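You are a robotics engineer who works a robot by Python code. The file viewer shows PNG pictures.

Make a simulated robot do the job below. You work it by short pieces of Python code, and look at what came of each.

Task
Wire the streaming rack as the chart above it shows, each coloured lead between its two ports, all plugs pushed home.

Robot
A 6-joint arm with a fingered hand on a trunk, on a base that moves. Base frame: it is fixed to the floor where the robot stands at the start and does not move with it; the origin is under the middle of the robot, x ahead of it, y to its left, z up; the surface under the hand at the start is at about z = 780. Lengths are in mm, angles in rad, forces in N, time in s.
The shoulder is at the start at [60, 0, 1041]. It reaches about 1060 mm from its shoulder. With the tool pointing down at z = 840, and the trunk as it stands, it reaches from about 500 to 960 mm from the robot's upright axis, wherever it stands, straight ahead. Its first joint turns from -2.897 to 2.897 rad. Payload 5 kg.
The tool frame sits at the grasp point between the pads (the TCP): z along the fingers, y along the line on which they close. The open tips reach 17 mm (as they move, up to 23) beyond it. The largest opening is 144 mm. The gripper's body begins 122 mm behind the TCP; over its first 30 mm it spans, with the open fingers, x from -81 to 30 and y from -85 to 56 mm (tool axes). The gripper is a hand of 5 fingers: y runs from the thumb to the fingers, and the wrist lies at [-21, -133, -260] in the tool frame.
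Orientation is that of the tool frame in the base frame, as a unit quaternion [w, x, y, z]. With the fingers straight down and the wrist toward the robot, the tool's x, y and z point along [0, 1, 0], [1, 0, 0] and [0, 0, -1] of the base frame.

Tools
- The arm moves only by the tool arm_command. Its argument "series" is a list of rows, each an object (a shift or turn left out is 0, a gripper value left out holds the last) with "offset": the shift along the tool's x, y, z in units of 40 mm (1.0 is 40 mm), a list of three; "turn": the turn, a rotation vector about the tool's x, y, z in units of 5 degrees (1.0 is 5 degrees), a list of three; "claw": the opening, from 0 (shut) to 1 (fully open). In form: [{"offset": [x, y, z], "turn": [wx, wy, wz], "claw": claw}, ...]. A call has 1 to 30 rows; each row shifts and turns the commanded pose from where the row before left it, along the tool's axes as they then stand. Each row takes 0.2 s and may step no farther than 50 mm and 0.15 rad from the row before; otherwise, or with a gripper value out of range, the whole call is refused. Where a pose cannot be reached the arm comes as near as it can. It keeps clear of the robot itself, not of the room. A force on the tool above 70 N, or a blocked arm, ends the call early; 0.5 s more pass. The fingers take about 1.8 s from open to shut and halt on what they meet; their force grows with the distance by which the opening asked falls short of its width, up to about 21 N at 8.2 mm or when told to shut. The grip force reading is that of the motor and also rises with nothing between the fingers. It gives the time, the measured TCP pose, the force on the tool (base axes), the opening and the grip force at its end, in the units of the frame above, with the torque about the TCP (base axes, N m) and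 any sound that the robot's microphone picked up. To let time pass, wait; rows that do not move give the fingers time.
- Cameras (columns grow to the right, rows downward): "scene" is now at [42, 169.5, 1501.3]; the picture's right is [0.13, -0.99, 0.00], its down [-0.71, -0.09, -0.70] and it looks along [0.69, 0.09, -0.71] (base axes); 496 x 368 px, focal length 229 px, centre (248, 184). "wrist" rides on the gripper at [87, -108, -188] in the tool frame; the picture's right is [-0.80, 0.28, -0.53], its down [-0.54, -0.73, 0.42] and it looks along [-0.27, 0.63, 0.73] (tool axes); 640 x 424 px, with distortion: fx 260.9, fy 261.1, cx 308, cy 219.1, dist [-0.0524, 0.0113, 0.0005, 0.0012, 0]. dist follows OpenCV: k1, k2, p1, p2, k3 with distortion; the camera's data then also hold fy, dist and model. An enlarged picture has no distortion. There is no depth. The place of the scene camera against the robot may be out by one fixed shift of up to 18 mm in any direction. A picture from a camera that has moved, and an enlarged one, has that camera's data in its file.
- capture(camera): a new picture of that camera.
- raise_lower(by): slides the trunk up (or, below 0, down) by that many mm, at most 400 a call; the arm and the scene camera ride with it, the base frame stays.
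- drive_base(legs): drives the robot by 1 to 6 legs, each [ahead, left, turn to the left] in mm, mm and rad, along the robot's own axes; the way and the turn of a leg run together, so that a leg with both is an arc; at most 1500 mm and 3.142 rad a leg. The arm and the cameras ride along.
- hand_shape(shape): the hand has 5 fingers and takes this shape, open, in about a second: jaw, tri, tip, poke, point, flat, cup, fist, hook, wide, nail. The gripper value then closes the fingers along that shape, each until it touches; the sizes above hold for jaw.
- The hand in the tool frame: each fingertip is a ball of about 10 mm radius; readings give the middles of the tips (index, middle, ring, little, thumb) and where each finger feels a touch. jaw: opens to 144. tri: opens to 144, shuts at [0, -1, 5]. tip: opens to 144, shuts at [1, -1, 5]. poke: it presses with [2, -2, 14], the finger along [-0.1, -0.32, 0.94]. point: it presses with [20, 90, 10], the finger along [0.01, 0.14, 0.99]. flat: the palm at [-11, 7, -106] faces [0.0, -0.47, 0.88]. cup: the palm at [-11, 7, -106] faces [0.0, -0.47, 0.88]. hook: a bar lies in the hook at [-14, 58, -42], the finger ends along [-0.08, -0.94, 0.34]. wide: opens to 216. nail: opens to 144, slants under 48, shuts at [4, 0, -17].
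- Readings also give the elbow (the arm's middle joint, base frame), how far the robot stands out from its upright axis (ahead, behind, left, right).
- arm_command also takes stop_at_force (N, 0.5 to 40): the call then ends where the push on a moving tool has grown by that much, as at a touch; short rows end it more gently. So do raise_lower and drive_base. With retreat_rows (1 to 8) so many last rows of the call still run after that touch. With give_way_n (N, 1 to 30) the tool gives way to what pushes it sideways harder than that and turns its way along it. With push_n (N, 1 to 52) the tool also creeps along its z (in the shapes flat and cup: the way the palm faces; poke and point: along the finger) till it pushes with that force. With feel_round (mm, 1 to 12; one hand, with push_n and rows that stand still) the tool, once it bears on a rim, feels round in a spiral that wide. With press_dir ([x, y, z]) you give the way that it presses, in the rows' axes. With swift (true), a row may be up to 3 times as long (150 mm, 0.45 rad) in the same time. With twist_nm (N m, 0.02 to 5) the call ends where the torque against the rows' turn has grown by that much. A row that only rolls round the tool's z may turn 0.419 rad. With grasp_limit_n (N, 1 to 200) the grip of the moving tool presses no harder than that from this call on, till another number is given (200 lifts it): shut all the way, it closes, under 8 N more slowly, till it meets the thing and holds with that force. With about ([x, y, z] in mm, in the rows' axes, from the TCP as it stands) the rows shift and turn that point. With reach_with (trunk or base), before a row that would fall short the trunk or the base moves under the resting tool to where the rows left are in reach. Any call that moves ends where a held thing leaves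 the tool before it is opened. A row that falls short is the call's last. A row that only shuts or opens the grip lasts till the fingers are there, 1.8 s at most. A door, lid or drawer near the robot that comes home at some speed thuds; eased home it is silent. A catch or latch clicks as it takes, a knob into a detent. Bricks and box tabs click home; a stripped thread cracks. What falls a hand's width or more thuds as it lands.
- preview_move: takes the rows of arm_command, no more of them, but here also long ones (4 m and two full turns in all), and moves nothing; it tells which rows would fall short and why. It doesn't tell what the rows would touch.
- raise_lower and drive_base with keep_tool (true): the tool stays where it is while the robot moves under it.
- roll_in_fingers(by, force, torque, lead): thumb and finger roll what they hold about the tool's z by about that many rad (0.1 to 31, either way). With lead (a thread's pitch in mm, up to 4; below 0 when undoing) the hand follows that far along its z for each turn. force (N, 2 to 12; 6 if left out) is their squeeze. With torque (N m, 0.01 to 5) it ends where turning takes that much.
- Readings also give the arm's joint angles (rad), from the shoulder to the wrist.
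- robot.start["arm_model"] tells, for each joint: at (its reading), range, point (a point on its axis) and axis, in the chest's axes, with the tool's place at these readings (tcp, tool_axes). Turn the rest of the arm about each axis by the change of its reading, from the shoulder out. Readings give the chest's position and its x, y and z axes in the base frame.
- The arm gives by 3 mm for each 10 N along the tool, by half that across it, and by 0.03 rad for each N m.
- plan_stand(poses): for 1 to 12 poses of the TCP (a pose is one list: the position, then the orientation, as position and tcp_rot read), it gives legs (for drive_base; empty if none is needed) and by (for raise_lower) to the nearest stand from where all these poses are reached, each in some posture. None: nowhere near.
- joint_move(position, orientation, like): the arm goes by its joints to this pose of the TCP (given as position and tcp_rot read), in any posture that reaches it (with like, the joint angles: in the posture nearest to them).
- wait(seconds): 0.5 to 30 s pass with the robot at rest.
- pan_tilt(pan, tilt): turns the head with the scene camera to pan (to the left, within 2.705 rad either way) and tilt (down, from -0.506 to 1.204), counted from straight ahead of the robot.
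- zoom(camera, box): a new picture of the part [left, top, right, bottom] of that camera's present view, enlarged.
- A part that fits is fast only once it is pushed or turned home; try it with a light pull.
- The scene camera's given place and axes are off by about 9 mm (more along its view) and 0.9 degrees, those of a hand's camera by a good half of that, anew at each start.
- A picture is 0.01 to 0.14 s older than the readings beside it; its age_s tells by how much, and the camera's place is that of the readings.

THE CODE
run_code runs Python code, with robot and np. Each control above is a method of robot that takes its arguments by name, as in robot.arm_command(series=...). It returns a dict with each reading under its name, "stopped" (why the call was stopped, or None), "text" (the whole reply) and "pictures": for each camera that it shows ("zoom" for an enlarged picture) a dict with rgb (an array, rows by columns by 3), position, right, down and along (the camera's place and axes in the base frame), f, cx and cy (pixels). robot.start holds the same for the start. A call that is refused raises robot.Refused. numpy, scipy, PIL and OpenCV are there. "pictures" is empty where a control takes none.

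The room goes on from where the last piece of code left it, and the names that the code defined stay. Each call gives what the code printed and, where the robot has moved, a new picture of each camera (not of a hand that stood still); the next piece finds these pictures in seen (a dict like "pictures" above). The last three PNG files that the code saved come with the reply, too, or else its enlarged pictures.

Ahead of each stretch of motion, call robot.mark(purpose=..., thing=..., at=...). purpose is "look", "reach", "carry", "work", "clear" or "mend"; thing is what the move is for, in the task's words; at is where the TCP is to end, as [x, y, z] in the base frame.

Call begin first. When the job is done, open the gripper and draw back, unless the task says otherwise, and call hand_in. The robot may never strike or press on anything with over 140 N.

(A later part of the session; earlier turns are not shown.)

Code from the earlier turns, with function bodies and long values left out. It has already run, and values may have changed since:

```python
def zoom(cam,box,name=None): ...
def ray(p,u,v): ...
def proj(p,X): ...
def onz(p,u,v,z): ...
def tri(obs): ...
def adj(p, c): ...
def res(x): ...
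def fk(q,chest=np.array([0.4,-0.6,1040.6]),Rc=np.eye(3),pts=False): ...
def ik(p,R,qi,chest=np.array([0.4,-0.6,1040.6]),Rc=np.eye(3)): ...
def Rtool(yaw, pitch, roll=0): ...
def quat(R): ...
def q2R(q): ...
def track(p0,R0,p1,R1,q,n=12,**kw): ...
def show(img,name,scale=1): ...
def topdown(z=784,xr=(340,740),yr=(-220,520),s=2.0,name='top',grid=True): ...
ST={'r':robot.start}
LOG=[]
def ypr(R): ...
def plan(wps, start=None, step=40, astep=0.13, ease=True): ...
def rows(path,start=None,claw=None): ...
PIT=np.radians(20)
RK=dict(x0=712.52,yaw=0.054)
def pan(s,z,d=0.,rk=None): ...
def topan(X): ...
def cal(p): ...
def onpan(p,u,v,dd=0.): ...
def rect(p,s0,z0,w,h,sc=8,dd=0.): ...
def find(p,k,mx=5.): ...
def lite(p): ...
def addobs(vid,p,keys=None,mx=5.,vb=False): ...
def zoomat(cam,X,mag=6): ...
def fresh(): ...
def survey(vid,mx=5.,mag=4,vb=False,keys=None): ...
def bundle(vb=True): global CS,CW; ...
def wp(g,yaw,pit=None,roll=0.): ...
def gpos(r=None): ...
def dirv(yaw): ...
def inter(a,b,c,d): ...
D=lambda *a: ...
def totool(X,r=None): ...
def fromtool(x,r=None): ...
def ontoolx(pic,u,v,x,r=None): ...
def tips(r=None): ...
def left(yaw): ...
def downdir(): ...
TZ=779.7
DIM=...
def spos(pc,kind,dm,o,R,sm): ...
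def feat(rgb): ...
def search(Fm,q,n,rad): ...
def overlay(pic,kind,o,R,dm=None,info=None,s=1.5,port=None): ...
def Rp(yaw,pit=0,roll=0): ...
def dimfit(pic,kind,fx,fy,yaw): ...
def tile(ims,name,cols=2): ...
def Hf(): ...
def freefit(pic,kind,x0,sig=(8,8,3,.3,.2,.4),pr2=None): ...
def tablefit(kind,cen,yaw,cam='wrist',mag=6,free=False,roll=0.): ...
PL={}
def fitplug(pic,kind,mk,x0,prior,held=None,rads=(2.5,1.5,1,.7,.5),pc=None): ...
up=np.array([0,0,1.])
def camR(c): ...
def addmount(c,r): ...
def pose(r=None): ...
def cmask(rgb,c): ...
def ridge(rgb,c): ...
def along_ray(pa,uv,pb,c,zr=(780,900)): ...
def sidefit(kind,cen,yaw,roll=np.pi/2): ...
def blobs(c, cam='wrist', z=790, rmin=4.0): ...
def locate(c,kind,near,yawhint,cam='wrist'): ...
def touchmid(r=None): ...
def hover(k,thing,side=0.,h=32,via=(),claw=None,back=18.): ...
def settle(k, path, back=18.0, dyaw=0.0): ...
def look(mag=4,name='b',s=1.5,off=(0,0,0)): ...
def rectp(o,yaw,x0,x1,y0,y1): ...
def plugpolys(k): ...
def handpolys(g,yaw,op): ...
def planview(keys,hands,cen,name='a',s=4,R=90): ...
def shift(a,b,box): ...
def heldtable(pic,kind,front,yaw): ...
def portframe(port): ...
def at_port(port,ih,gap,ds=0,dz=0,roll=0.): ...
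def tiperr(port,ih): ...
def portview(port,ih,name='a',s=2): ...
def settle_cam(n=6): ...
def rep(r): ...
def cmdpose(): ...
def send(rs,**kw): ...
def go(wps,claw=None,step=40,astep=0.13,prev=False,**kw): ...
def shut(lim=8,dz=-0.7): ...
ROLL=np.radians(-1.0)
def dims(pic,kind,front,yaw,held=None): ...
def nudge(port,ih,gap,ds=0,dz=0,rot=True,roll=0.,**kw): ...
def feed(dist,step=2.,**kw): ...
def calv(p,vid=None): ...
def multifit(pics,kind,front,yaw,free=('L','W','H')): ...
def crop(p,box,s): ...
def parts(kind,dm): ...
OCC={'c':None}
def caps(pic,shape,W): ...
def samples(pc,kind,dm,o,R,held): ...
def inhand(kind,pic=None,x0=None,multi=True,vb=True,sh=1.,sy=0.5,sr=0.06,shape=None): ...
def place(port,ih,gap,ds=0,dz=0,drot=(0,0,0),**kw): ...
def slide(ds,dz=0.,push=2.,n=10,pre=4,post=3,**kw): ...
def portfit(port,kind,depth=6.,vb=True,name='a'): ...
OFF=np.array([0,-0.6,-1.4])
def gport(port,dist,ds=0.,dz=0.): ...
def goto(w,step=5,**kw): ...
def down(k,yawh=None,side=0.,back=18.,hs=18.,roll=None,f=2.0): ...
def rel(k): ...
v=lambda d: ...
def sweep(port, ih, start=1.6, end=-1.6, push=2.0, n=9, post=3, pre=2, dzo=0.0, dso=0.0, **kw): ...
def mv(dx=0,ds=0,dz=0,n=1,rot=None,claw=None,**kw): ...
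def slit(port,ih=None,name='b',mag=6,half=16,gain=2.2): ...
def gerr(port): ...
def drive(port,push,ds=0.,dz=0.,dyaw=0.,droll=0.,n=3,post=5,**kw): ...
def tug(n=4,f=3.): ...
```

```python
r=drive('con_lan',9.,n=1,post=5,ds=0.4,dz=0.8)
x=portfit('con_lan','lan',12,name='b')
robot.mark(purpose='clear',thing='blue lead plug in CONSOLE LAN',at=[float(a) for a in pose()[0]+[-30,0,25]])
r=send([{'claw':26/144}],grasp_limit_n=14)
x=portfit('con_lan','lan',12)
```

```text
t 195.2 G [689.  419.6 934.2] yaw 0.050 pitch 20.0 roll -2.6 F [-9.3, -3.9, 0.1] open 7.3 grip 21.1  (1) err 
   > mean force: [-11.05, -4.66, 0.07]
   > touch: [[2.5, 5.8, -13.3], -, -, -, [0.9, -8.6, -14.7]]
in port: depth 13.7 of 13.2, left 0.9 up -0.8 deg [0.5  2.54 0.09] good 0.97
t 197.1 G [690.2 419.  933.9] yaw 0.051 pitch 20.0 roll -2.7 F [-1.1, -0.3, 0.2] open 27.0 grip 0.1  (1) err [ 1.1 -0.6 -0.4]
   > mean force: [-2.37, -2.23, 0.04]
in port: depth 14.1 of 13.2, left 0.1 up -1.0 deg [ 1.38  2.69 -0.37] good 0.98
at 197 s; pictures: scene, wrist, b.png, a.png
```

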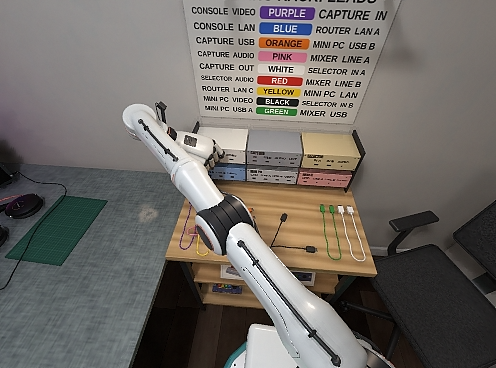

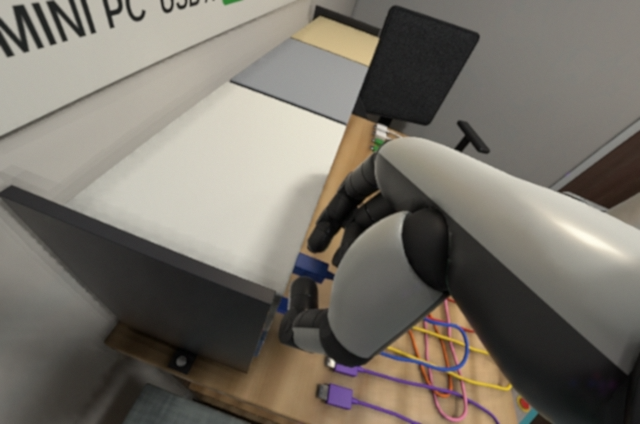

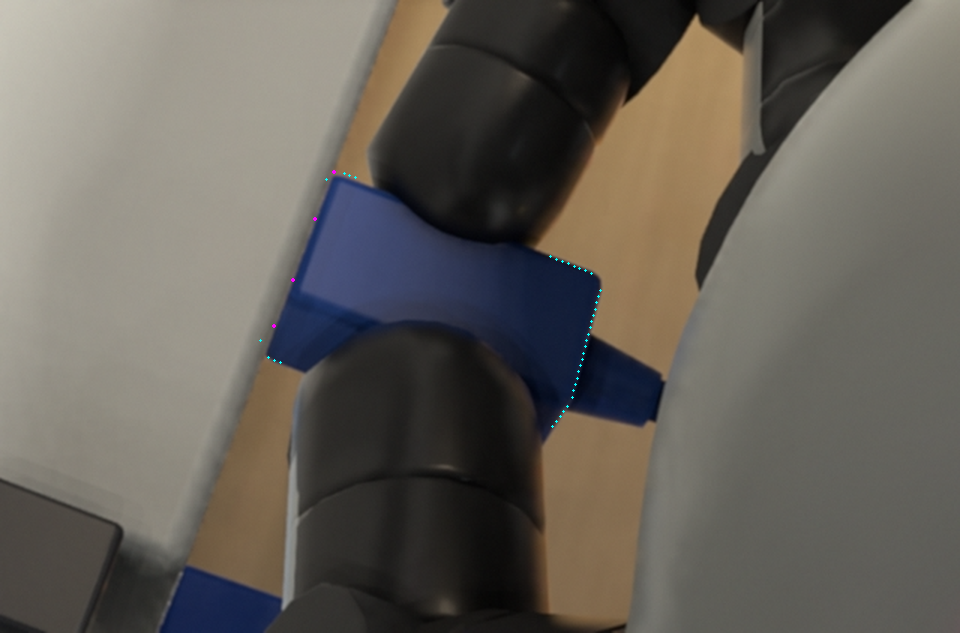

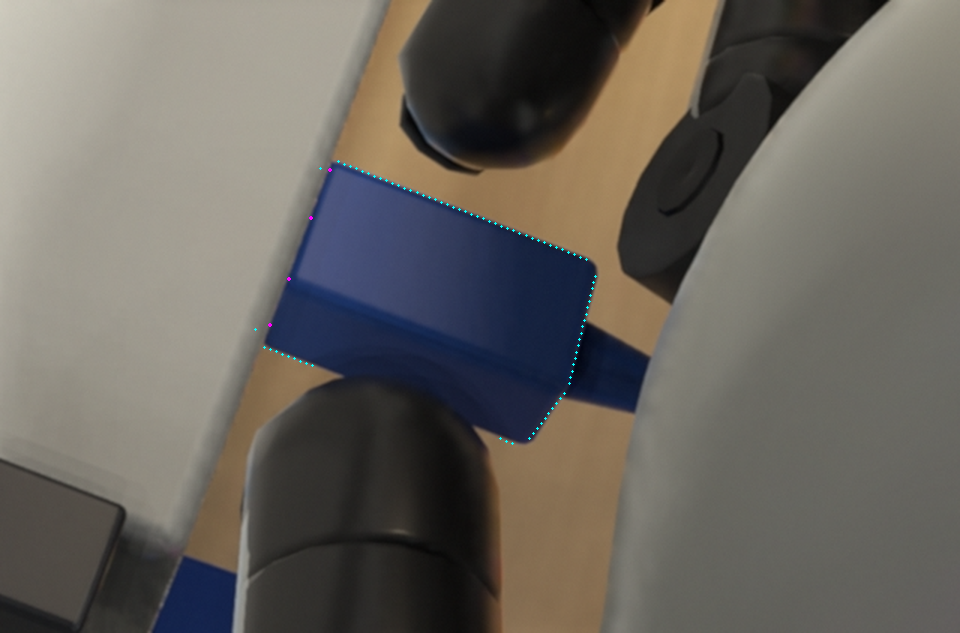

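```python
PL['k1']=k=tablefit('hdmi',(443,4),-1.54,'scene')
g0=gpos();g=k['front']-18*dirv(k['yaw']);g[2]=TZ
W=[wp(g0+[-22,-1,24],0.05,roll=ROLL),wp([600,330,975],-0.25,roll=ROLL),wp([500,130,900],-1.0,roll=ROLL),wp(g+up*34,-1.45,roll=ROLL)]
go(W+[wp(g+up*11,-1.5,roll=ROLL)],prev=True)
```

```text
hdmi front [444.16  -6.78 785.63] yaw -1.575 pitch 0.0 roll 0.0 good 0.89
16 every row is in reach
at 197 s; pictures: scene, wrist, 703_zoom.png
```

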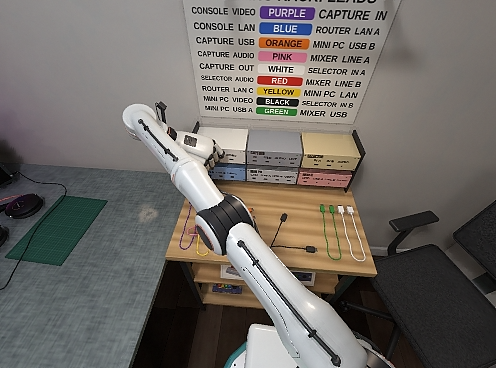

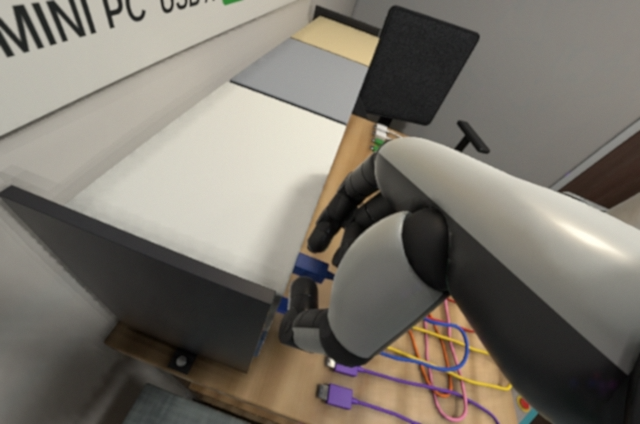

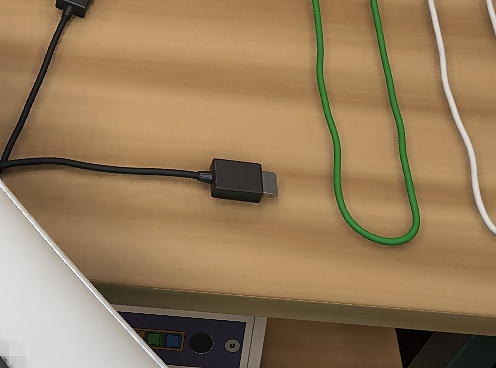

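```python
r=goto([wp(g0+[-12,-1,16],0.05,roll=ROLL),wp(g0+[-45,-25,38],0.0,roll=ROLL)],step=25)
x=portfit('con_lan','lan',13,name='a')
x=portfit('rt_a','lan',13,name='b')
```

```text
t 198.3 G [646.8 392.5 973.2] yaw 0.002 pitch 19.8 roll -1.4 F [-0.3, -0.7, 0.3] open 26.9 grip 0.0  (1) err [ 2.7 -2.2  1. ]
in port: depth 14.3 of 13.2, left -0.7 up -0.6 deg [ 0.75  1.55 -0.56] good 1.00
in port: depth 13.5 of 13.2, left -0.9 up -0.7 deg [ 2.69  2.65 -0.09] good 1.00
at 198 s; pictures: scene, wrist, a.png, b.png
```

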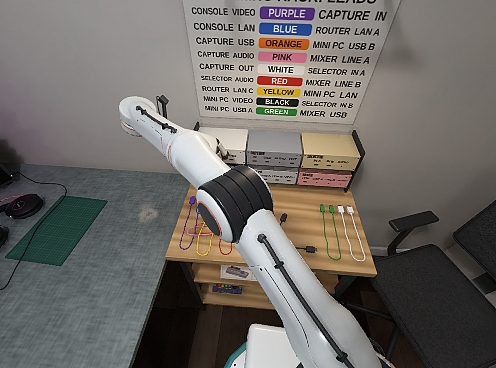

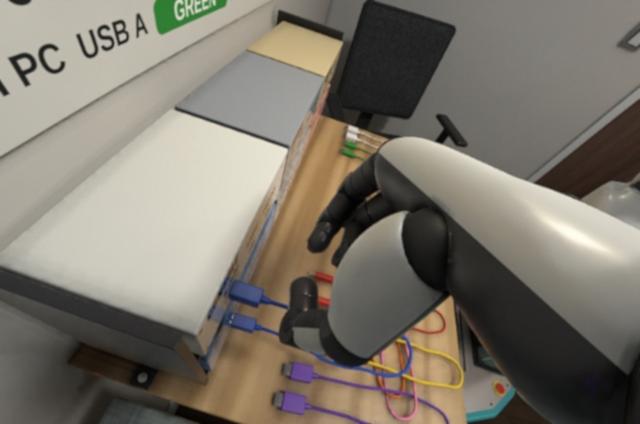

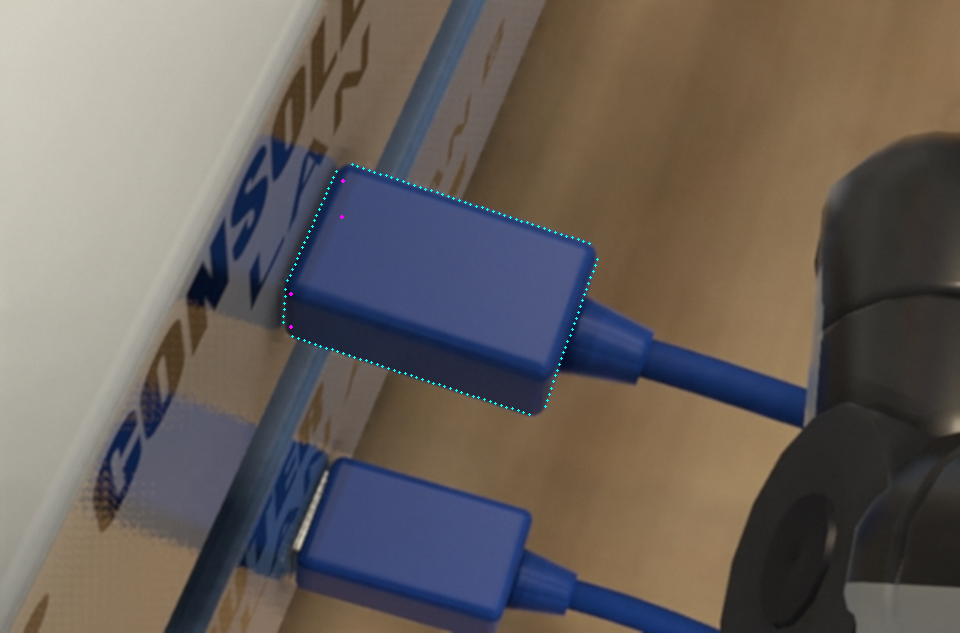

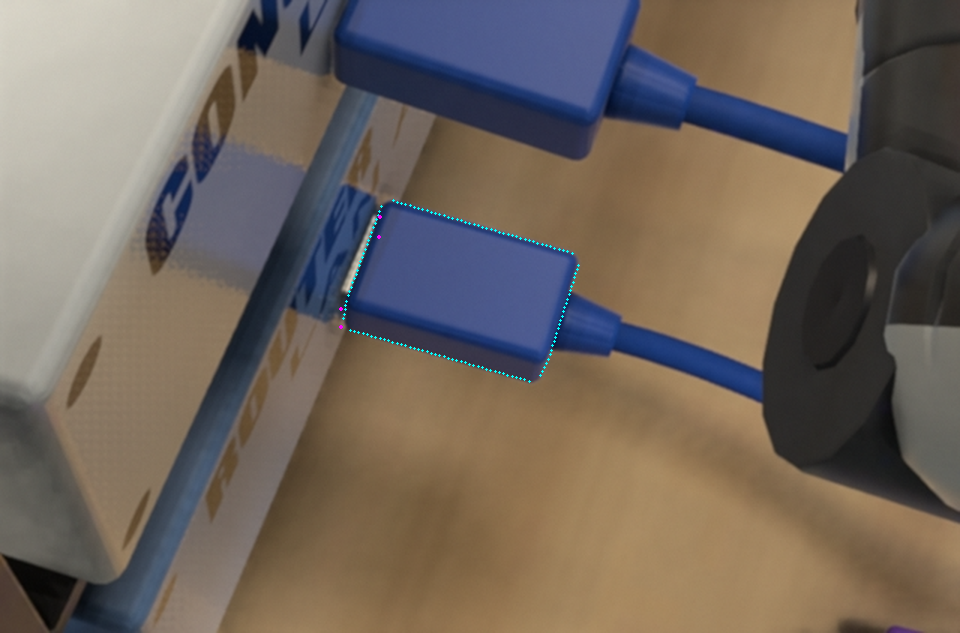

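```python
robot.mark(purpose='reach',thing='black lead plug',at=[float(g[0]),float(g[1]),775.])
r=goto([wp([590,300,970],-0.3,roll=ROLL),wp([500,130,900],-1.0,roll=ROLL),wp(g+up*32,-1.5,roll=ROLL)],step=38,claw=31) if False else None
def goto(w,step=5,astep=None,**kw):
    st=pose();astep=astep or (0.06 if step<20 else 0.13)
    rs=rows(plan([w] if isinstance(w,tuple) else w,start=st,step=step,astep=astep),start=st,claw=kw.pop('claw',None))
    ST['cmd']=None
    for i in range(0,len(rs),30):
        r=send(rs[i:i+30],**kw)
        if r['stopped']: break
    return r
r=goto([wp([590,300,970],-0.3,roll=ROLL),wp([500,130,900],-1.0,roll=ROLL),wp(g+up*32,-1.5,roll=ROLL)],step=38,claw=31)
fresh()
PL['k1']=k=tablefit('hdmi',k['front']-14*dirv(k['yaw']),k['yaw']);rel(k)
show(np.array(k['im']),'a',1.2)
topdown(xr=(350,720),yr=(160,520),s=3.6,name='top');
```

```text
t 202.2 G [440.8  12.5 807.7] yaw -1.500 pitch 19.7 roll -1.0 F [0.0, -0.9, 0.3] open 29.7 grip 0.0  (1) err [-3.5  1.4 -4.1]
hdmi front [443.82  -5.93 785.54] yaw -1.565 pitch 0.7 roll 0.0 good 0.85
G vs plug: back 18.5 left -3.0 dyaw 0.065
at 202 s; pictures: scene, wrist, a.png, top.png
```

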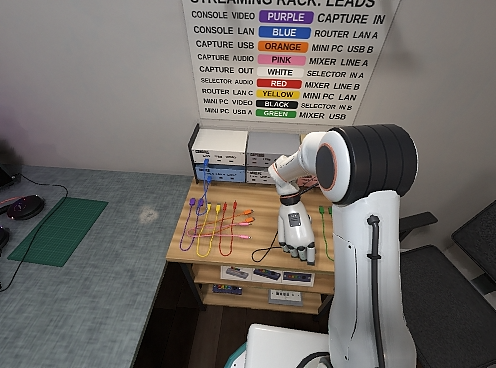

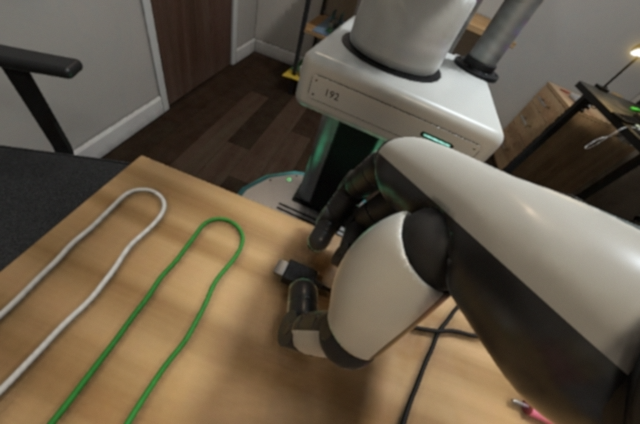

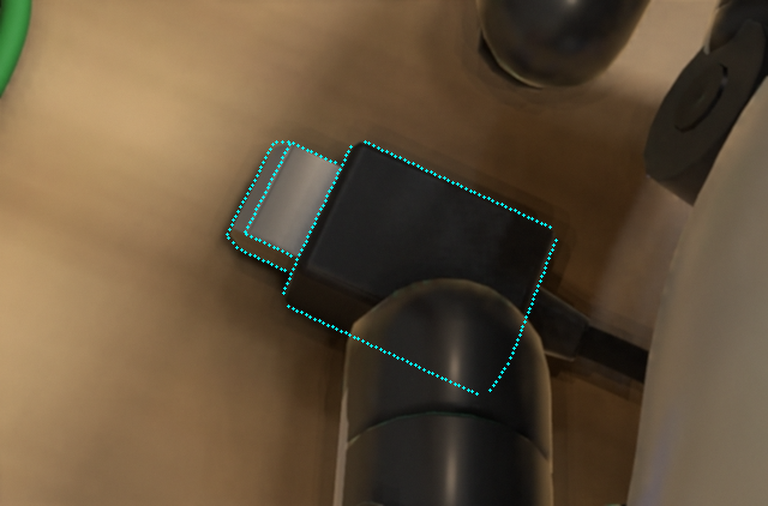

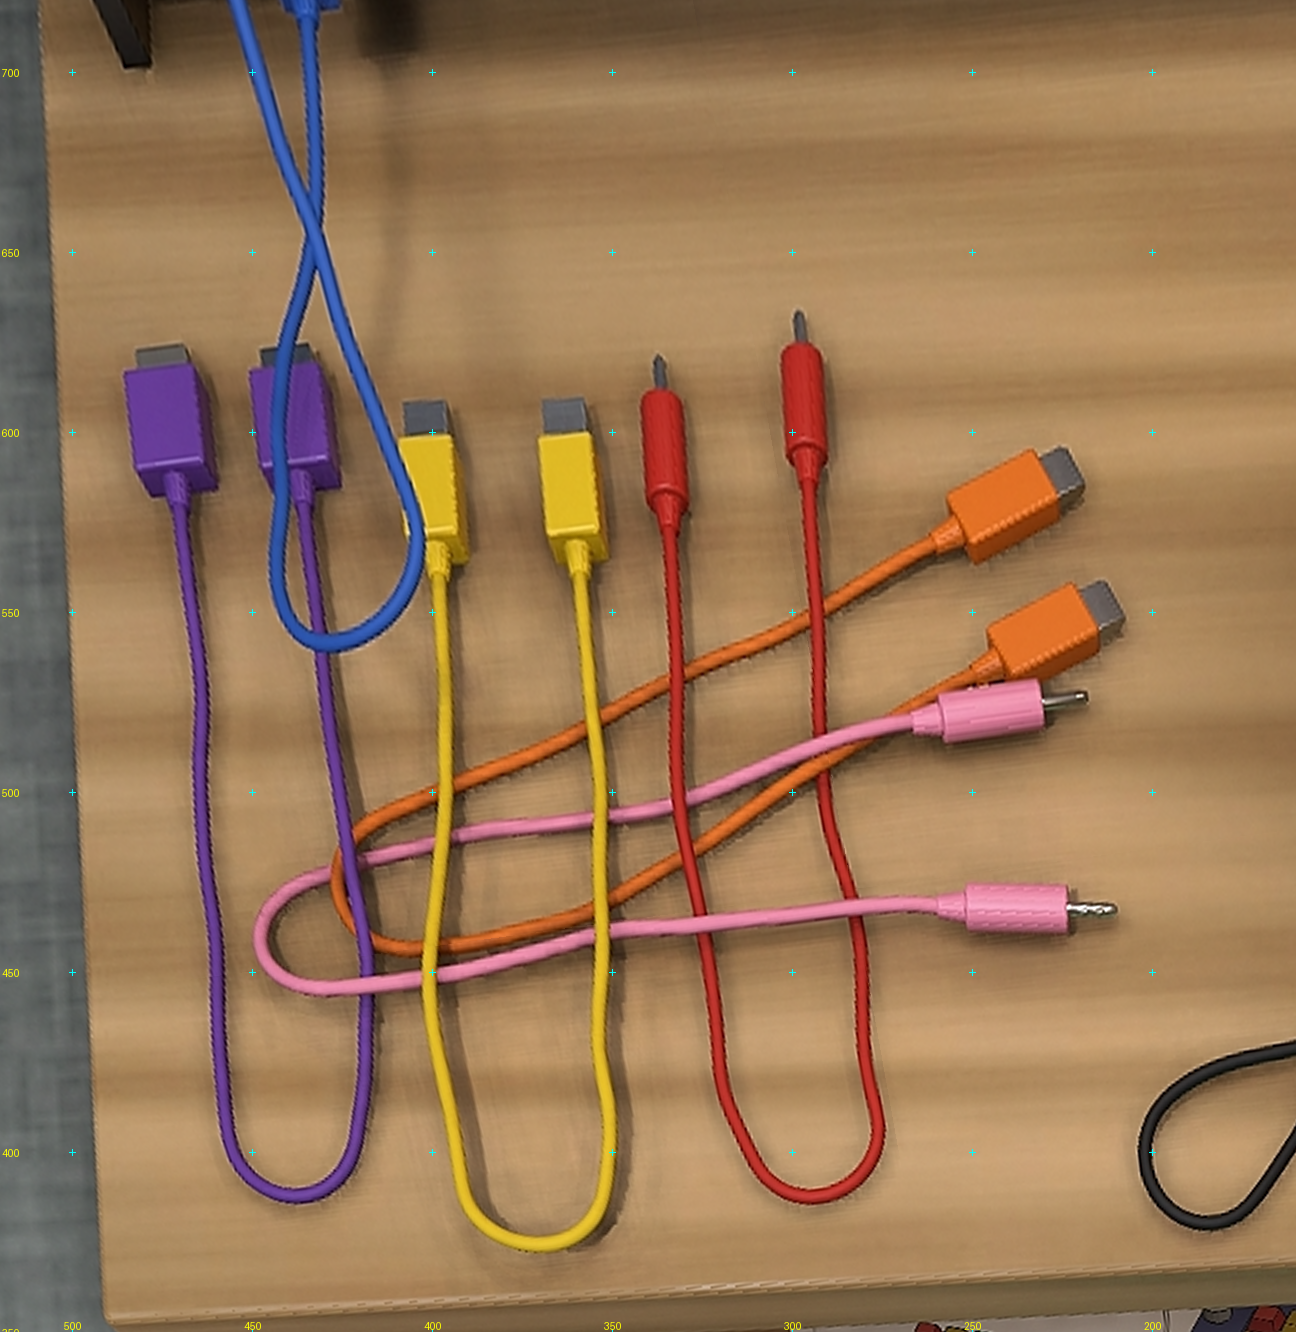

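```python
p=zoomat('wrist',np.array([450,135,784.]),6);show(np.clip(p['rgb']*1.8,0,255).astype(np.uint8),'a',1.4)
p=zoomat('scene',np.array([450,135,784.]),6);show(np.clip(p['rgb']*1.5,0,255).astype(np.uint8),'b',1.6)
dd=dims(zoomat('wrist',k['front']-8*dirv(k['yaw']),6),'hdmi',k['front'],k['yaw'],None) if False else None
```

```text
at 202 s; pictures: a.png, b.png
```

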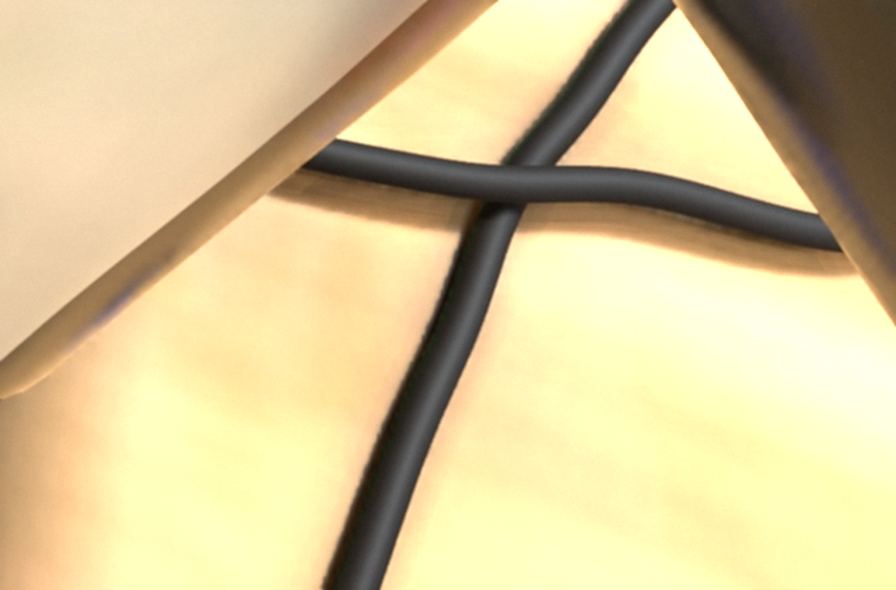

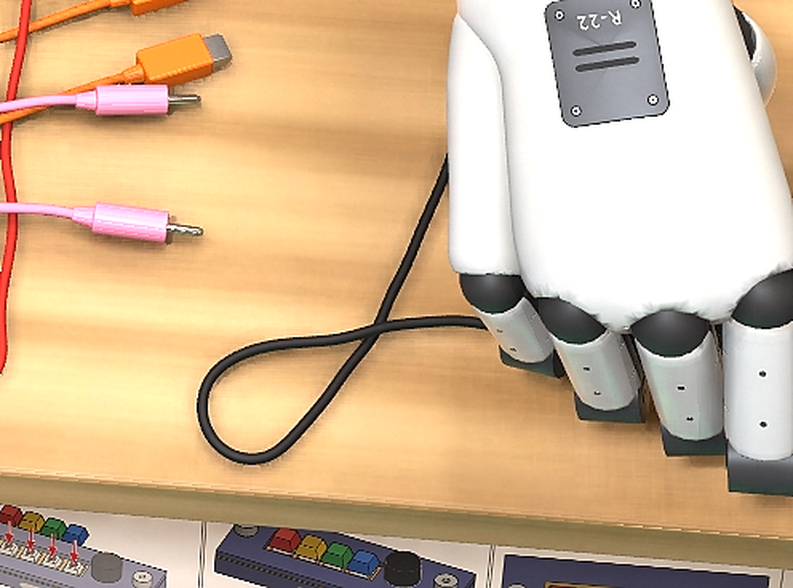

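```python
pic=zoomat('wrist',k['front']-8*dirv(k['yaw']),6);OCC['c']=caps(pic,'nail',29)
dd=dims(pic,'hdmi',k['front'],k['yaw'],held=lambda x:0)
r=down(k,-1.53,back=17.)
def grab(kind,lim=14,dz=-0.7,back=17.):
    p,R=pose()
    send([{'offset':[float(a) for a in R.T@np.array([0,0,dz])/40],'claw':0.0},{'claw':0.0}],grasp_limit_n=lim)
    fresh();ih=inhand(kind,x0=[-back,-0.3,12.1-DIM[kind]['H']/2,0,0,0.017]);show(np.array(ih['im']),'a',1.1);return ih
h=gpos()[2]-TZ
if 9.5<h<13.3: ih=grab('hdmi')
```

```text
hdmi [443.92  -5.79  -1.57  27.9   19.39  11.91  13.97   4.51   9.35] 0.9888888888888889
t 204.1 G [446.2  11.6 790.9] yaw -1.526 pitch 20.0 roll -1.0 F [0.0, -0.5, -0.7] open 29.8 grip 0.0 STOP (1) err 
   > stopped in row 6: the force on the tool changed by as much as was asked
height 11.2
t 206.3 G [445.3  10.7 791.4] yaw -1.527 pitch 20.1 roll -1.0 F [0.5, -0.6, 1.7] open 15.1 grip 6.1  (1) err [-0.9 -0.9  1.2]
   > touch: [[4.3, 8.7, -15.7], -, -, -, [2.1, -12.7, -16.1]]
inhand [-16.08   0.     5.62] deg [ 0.56 -1.59  0.51] good 0.99
at 206 s; pictures: scene, wrist, a.png
```

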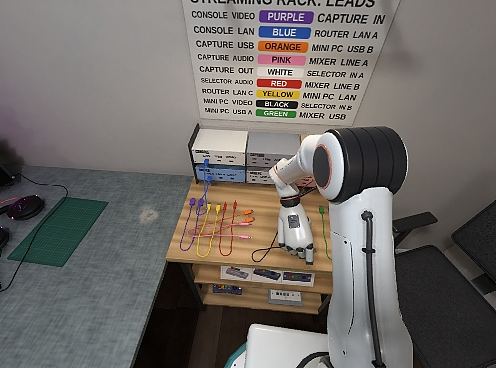

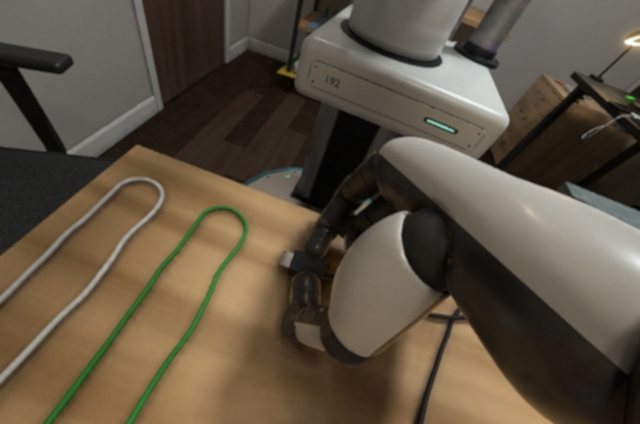

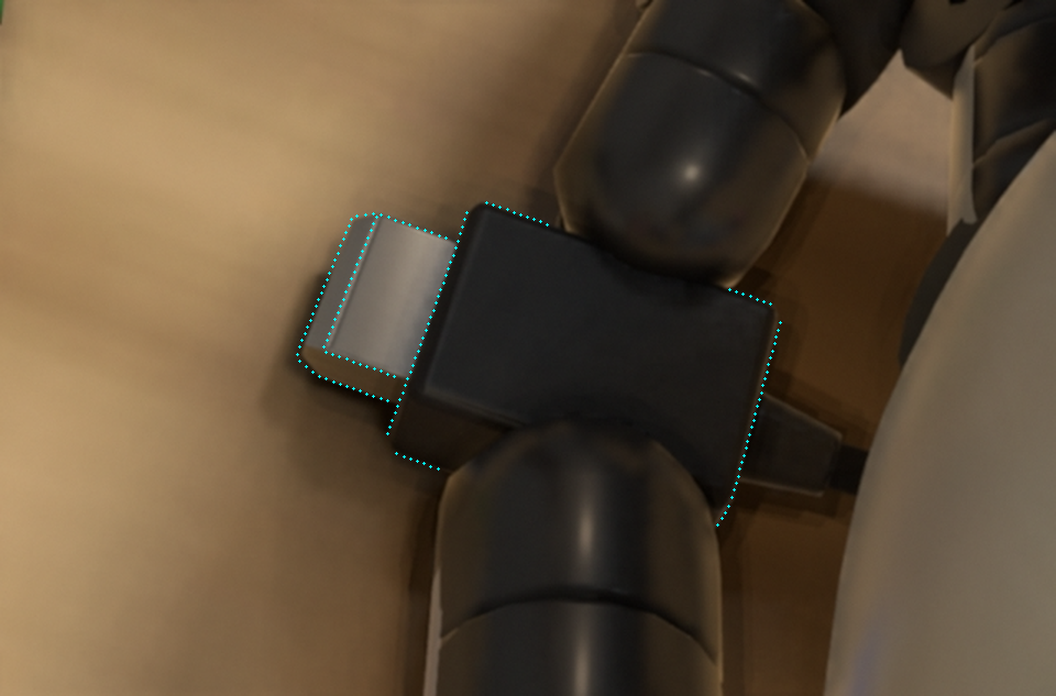

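```python
DIM['hdmi'].update(L=28.,W=19.5,H=12.,sl=9.3)
def front_of(port,ih,gap=10.,ds=0.,dz=0.,roll=0.):
    # hand pose, level and square to the rack, with the plug's tip 'gap' before the port
    o,R=portframe(port);Rt=Rtool(RK['yaw'],PIT,ROLL+roll);tip=o+R@(OFF+[-gap,ds,dz])
    return (tip-Rt@(ih['o']+ih['R']@[DIM[ih['kind']]['sl'],0,0]),(RK['yaw'],PIT,ROLL+roll))
def check(port,ih,**kw):
    fresh();ih=inhand(ih['kind'],x0=ih['x']*[1,0,1,0,0,1],**kw);show(np.array(ih['im']),'a',1.0);e=tiperr(port,ih);return ih
g0=gpos();w=front_of('pc_vid',ih,11)
robot.mark(purpose='carry',thing='black lead plug to MINI PC VIDEO',at=[float(a) for a in w[0]])
r=goto([wp(g0+[1,1,16],-1.52,roll=ROLL),wp(g0+[22,25,62],-1.25,roll=ROLL),wp([555,118,868],-0.45,roll=ROLL),wp([640,100,848],-0.03,roll=ROLL),w],step=30,astep=0.13)
ih=check('pc_vid',ih);slit('pc_vid',gain=1.5,half=20)
```

```text
t 209.8 G [681.4  88.4 837.2] yaw 0.042 pitch 19.9 roll -1.1 F [-0.3, 0.2, 0.0] open 13.6 grip 5.9  (4) err [-0.8  2.  -2.5]
   > touch: [[3.7, 8.7, -15.1], -, -, -, [3.0, -11.0, -17.2]]
inhand [-16.59   0.12   5.85] deg [-1.36 -0.66  0.39] good 0.82
tip vs port (in, left, up) [-11.03   0.29  -3.72] angles [-1.78 -0.78 -0.74]
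px/mm 22.584068746709164
at 211 s; pictures: scene, wrist, a.png, b.png
```

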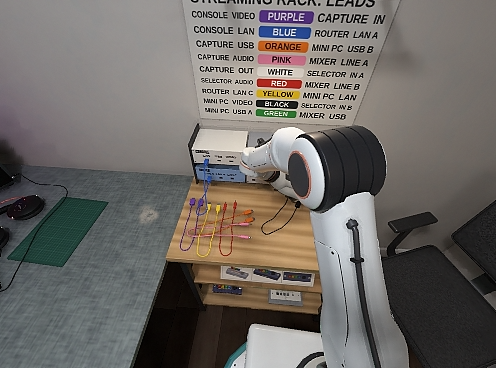

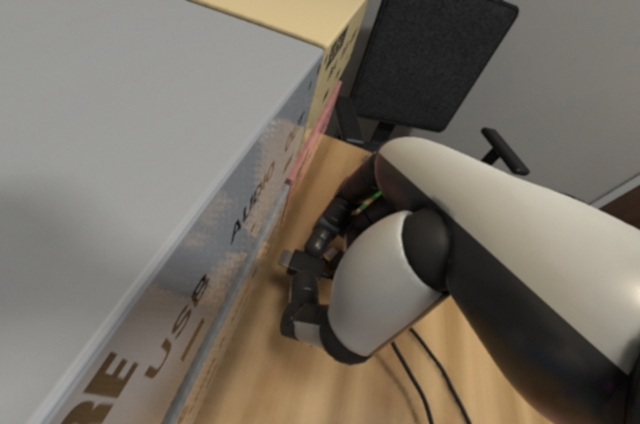

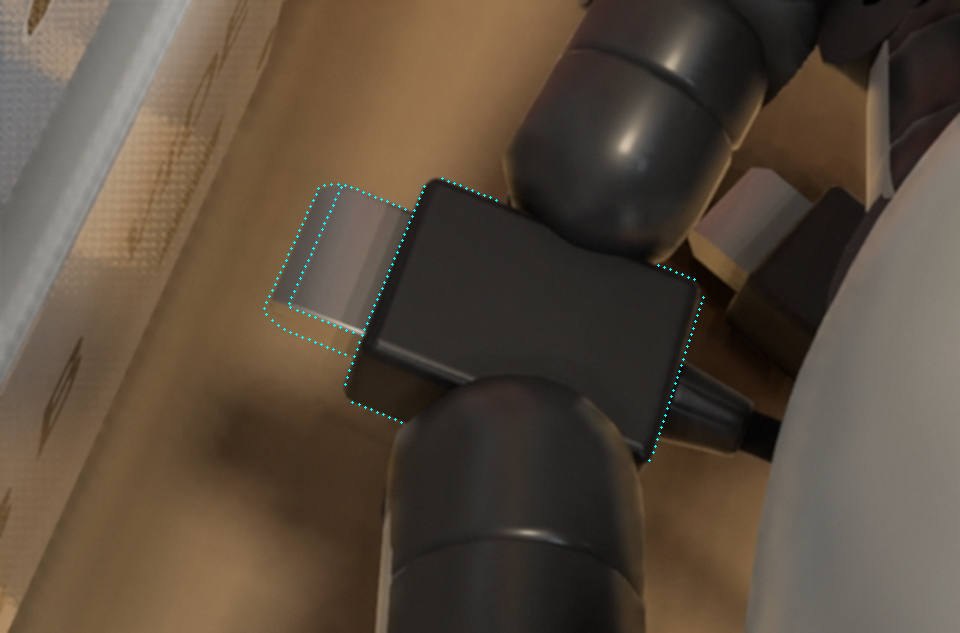

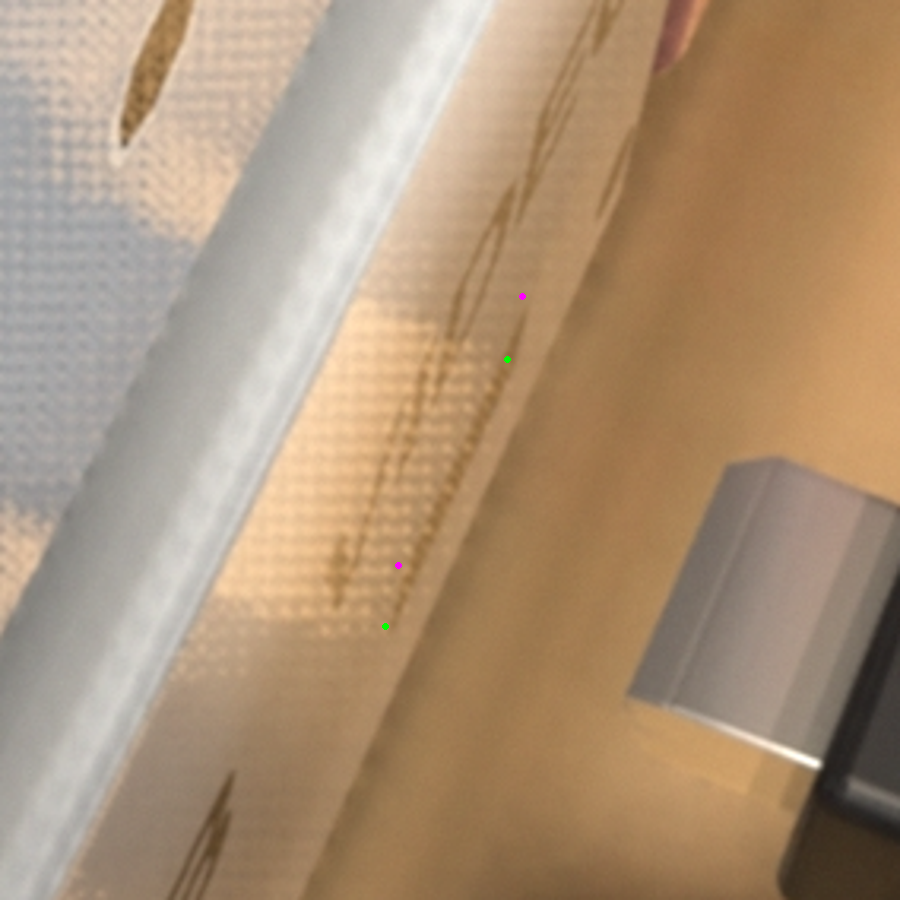

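```python
robot.mark(purpose='work',thing='black lead plug into MINI PC VIDEO',at=[float(a) for a in front_of('pc_vid',ih,-9)[0]])
ST['cmd']=None
r=place('pc_vid',ih,2.0,0.0,-1.6,drot=(0.02,0,0.005),grasp_limit_n=200)
ih=check('pc_vid',ih)
```

```text
t 212.9 G [690.7  86.1 841. ] yaw 0.064 pitch 20.2 roll -0.9 F [-0.1, -0.1, -0.7] open 14.2 grip 9.2  (1) err [ 0.4 -1.9  1.7]
   > touch: [[4.1, 9.6, -16.6], -, -, -, [3.7, -11.0, -18.1]]
inhand [-16.06   0.28   5.77] deg [-0.06 -0.9   0.18] good 0.88
tip vs port (in, left, up) [-2.31 -1.47  0.2 ] angles [ 0.82 -0.73 -0.74]
at 213 s; pictures: scene, wrist, a.png
```

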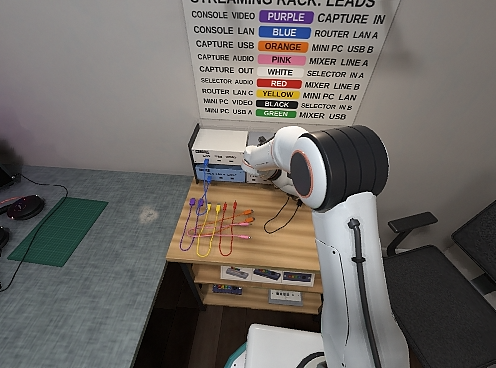

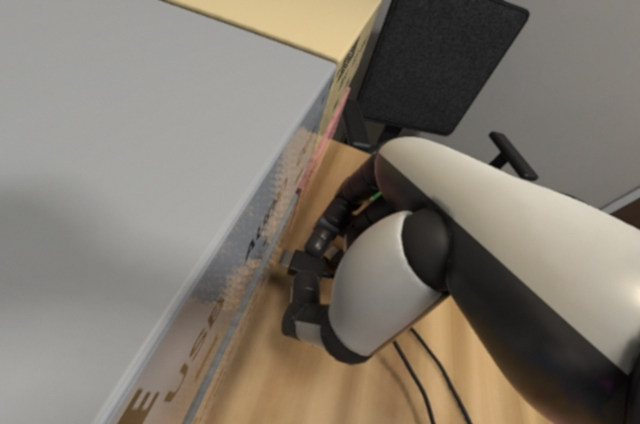

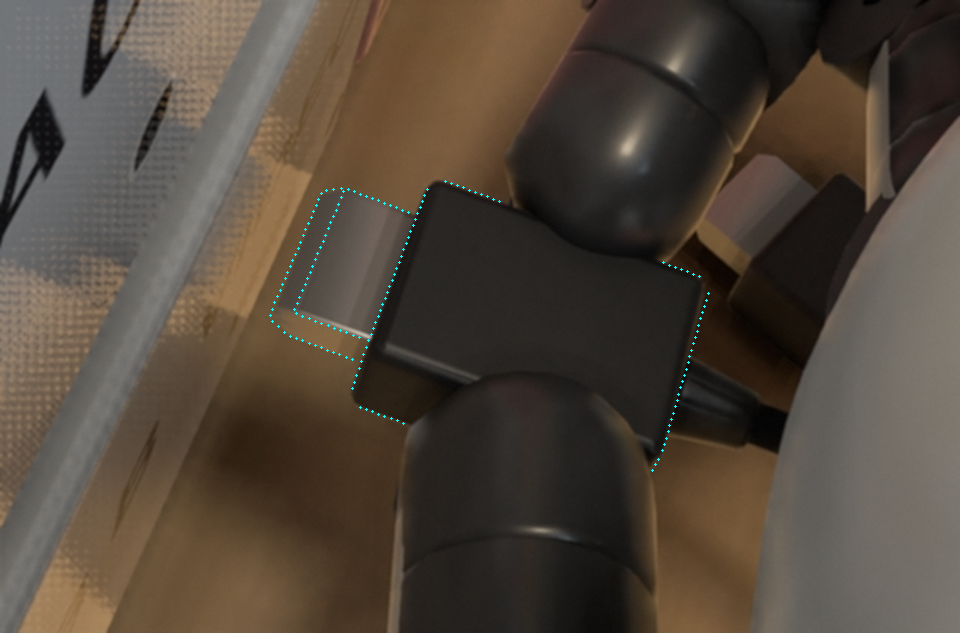

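```python
r=sweep('pc_vid',ih,start=-0.7,end=1.0,n=6,pre=1,post=2,push=2.5,dso=0.2)
gerr('pc_vid');ih2=check('pc_vid',ih)
```

```text
tip vs port (in, left, up) [-2.31 -1.47  0.2 ] angles [ 0.82 -0.73 -0.74]
t 215.7 G [695.4  88.4 839.1] yaw 0.063 pitch 20.3 roll -0.9 F [-3.3, -0.7, 0.9] open 13.6 grip 21.3  (1) err 
   > mean force: [-2.24, -0.5, 0.2]
   > touch: [[2.5, 9.7, -15.1], -, -, -, [2.1, -10.8, -15.7]]
G vs port (in,left,up) [-23.52   0.33   5.29]
inhand [-16.08   0.24   5.56] deg [-0.74  1.64  0.04] good 0.86
tip vs port (in, left, up) [ 2.71  0.37 -0.37] angles [ 0.12  1.91 -0.87]
at 216 s; pictures: scene, wrist, a.png
```

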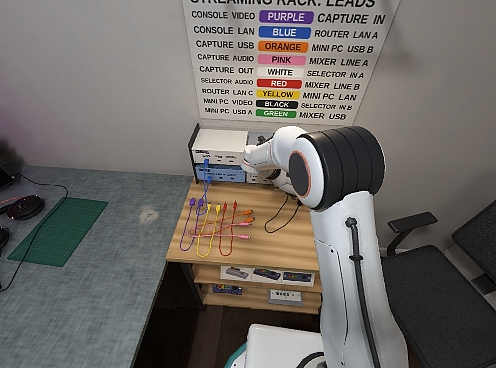

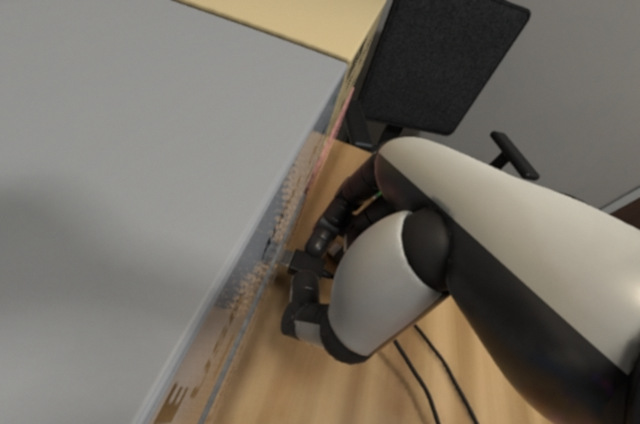

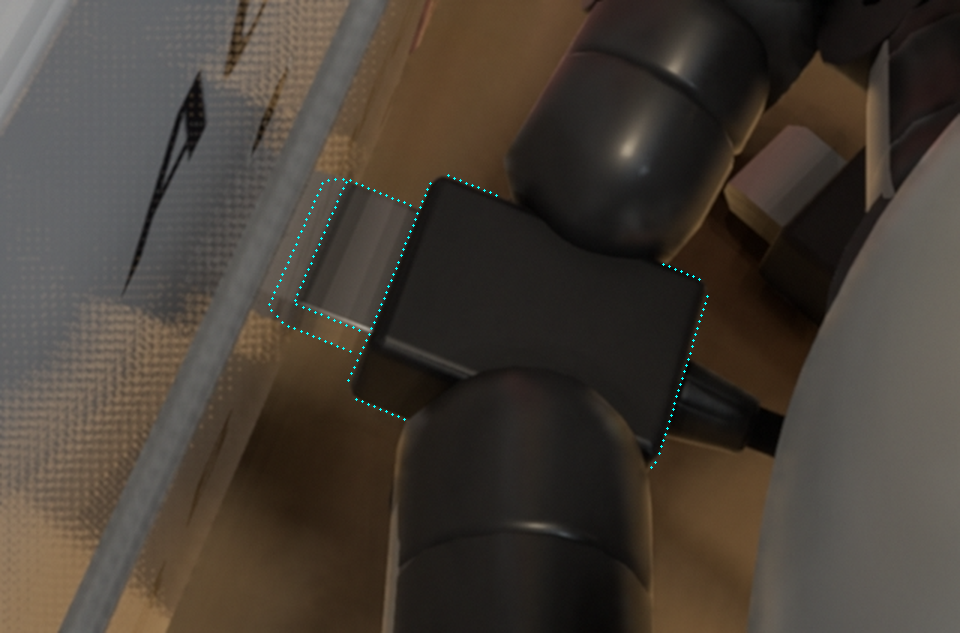

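```python
r=drive('pc_vid',18.,n=2,post=6,dyaw=-0.005)
gerr('pc_vid');x=portfit('pc_vid','hdmi',9)
```

```text
t 217.8 G [704.2  88.3 839.7] yaw 0.058 pitch 20.1 roll -0.9 F [-13.4, -0.9, 3.6] open 14.3 grip 20.9  (1) err 
   > mean force: [-10.9, -1.63, 1.66]
   > touch: [[0.3, 9.8, -13.4], -, -, -, [-1.8, -9.8, -13.5]]
   > heard: snap
G vs port (in,left,up) [-14.73  -0.25   5.92]
in port: depth 9.5 of 9.3, left 0.3 up -0.6 deg [2.67 0.49 0.2 ] good 0.89
at 218 s; pictures: scene, wrist, a.png
```

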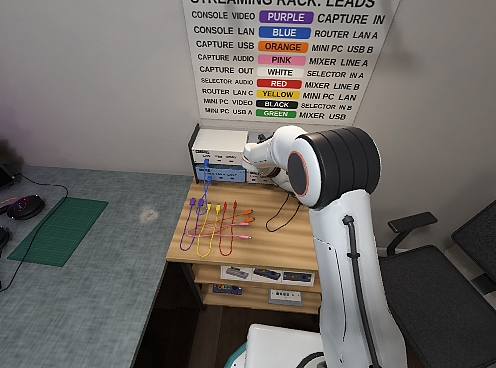

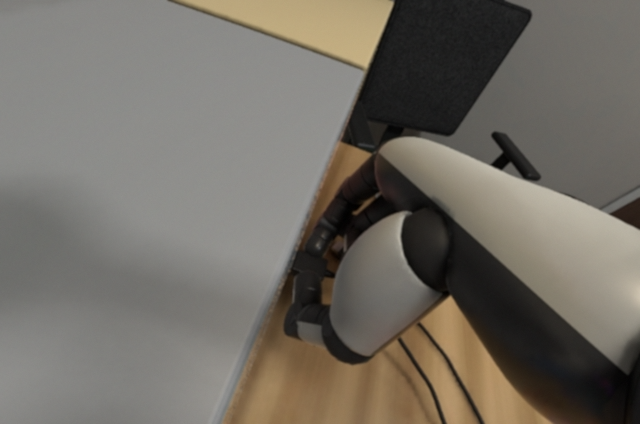

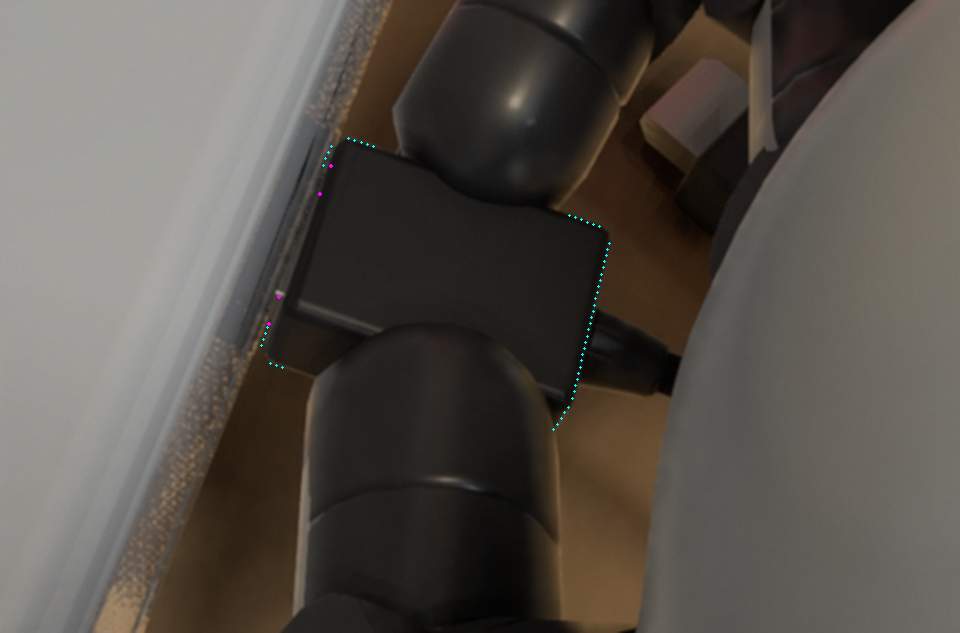

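```python
r=drive('pc_vid',20.,n=2,post=3,ds=0.6,dz=0.4)
gerr('pc_vid');x=portfit('pc_vid','hdmi',9)
```

```text
t 219.1 G [705.3  89.2 839.7] yaw 0.058 pitch 20.1 roll -1.0 F [-17.3, -0.7, 2.5] open 14.2 grip 21.1  (1) err 
   > mean force: [-16.6, 0.12, 1.68]
   > touch: [[1.8, 9.0, -12.5], -, -, -, [0.9, -11.2, -15.4]]
G vs port (in,left,up) [-13.54   0.63   5.88]
in port: depth 8.5 of 9.3, left 0.3 up -0.2 deg [0.67 1.16 0.17] good 0.83
at 219 s; pictures: scene, wrist, a.png
```

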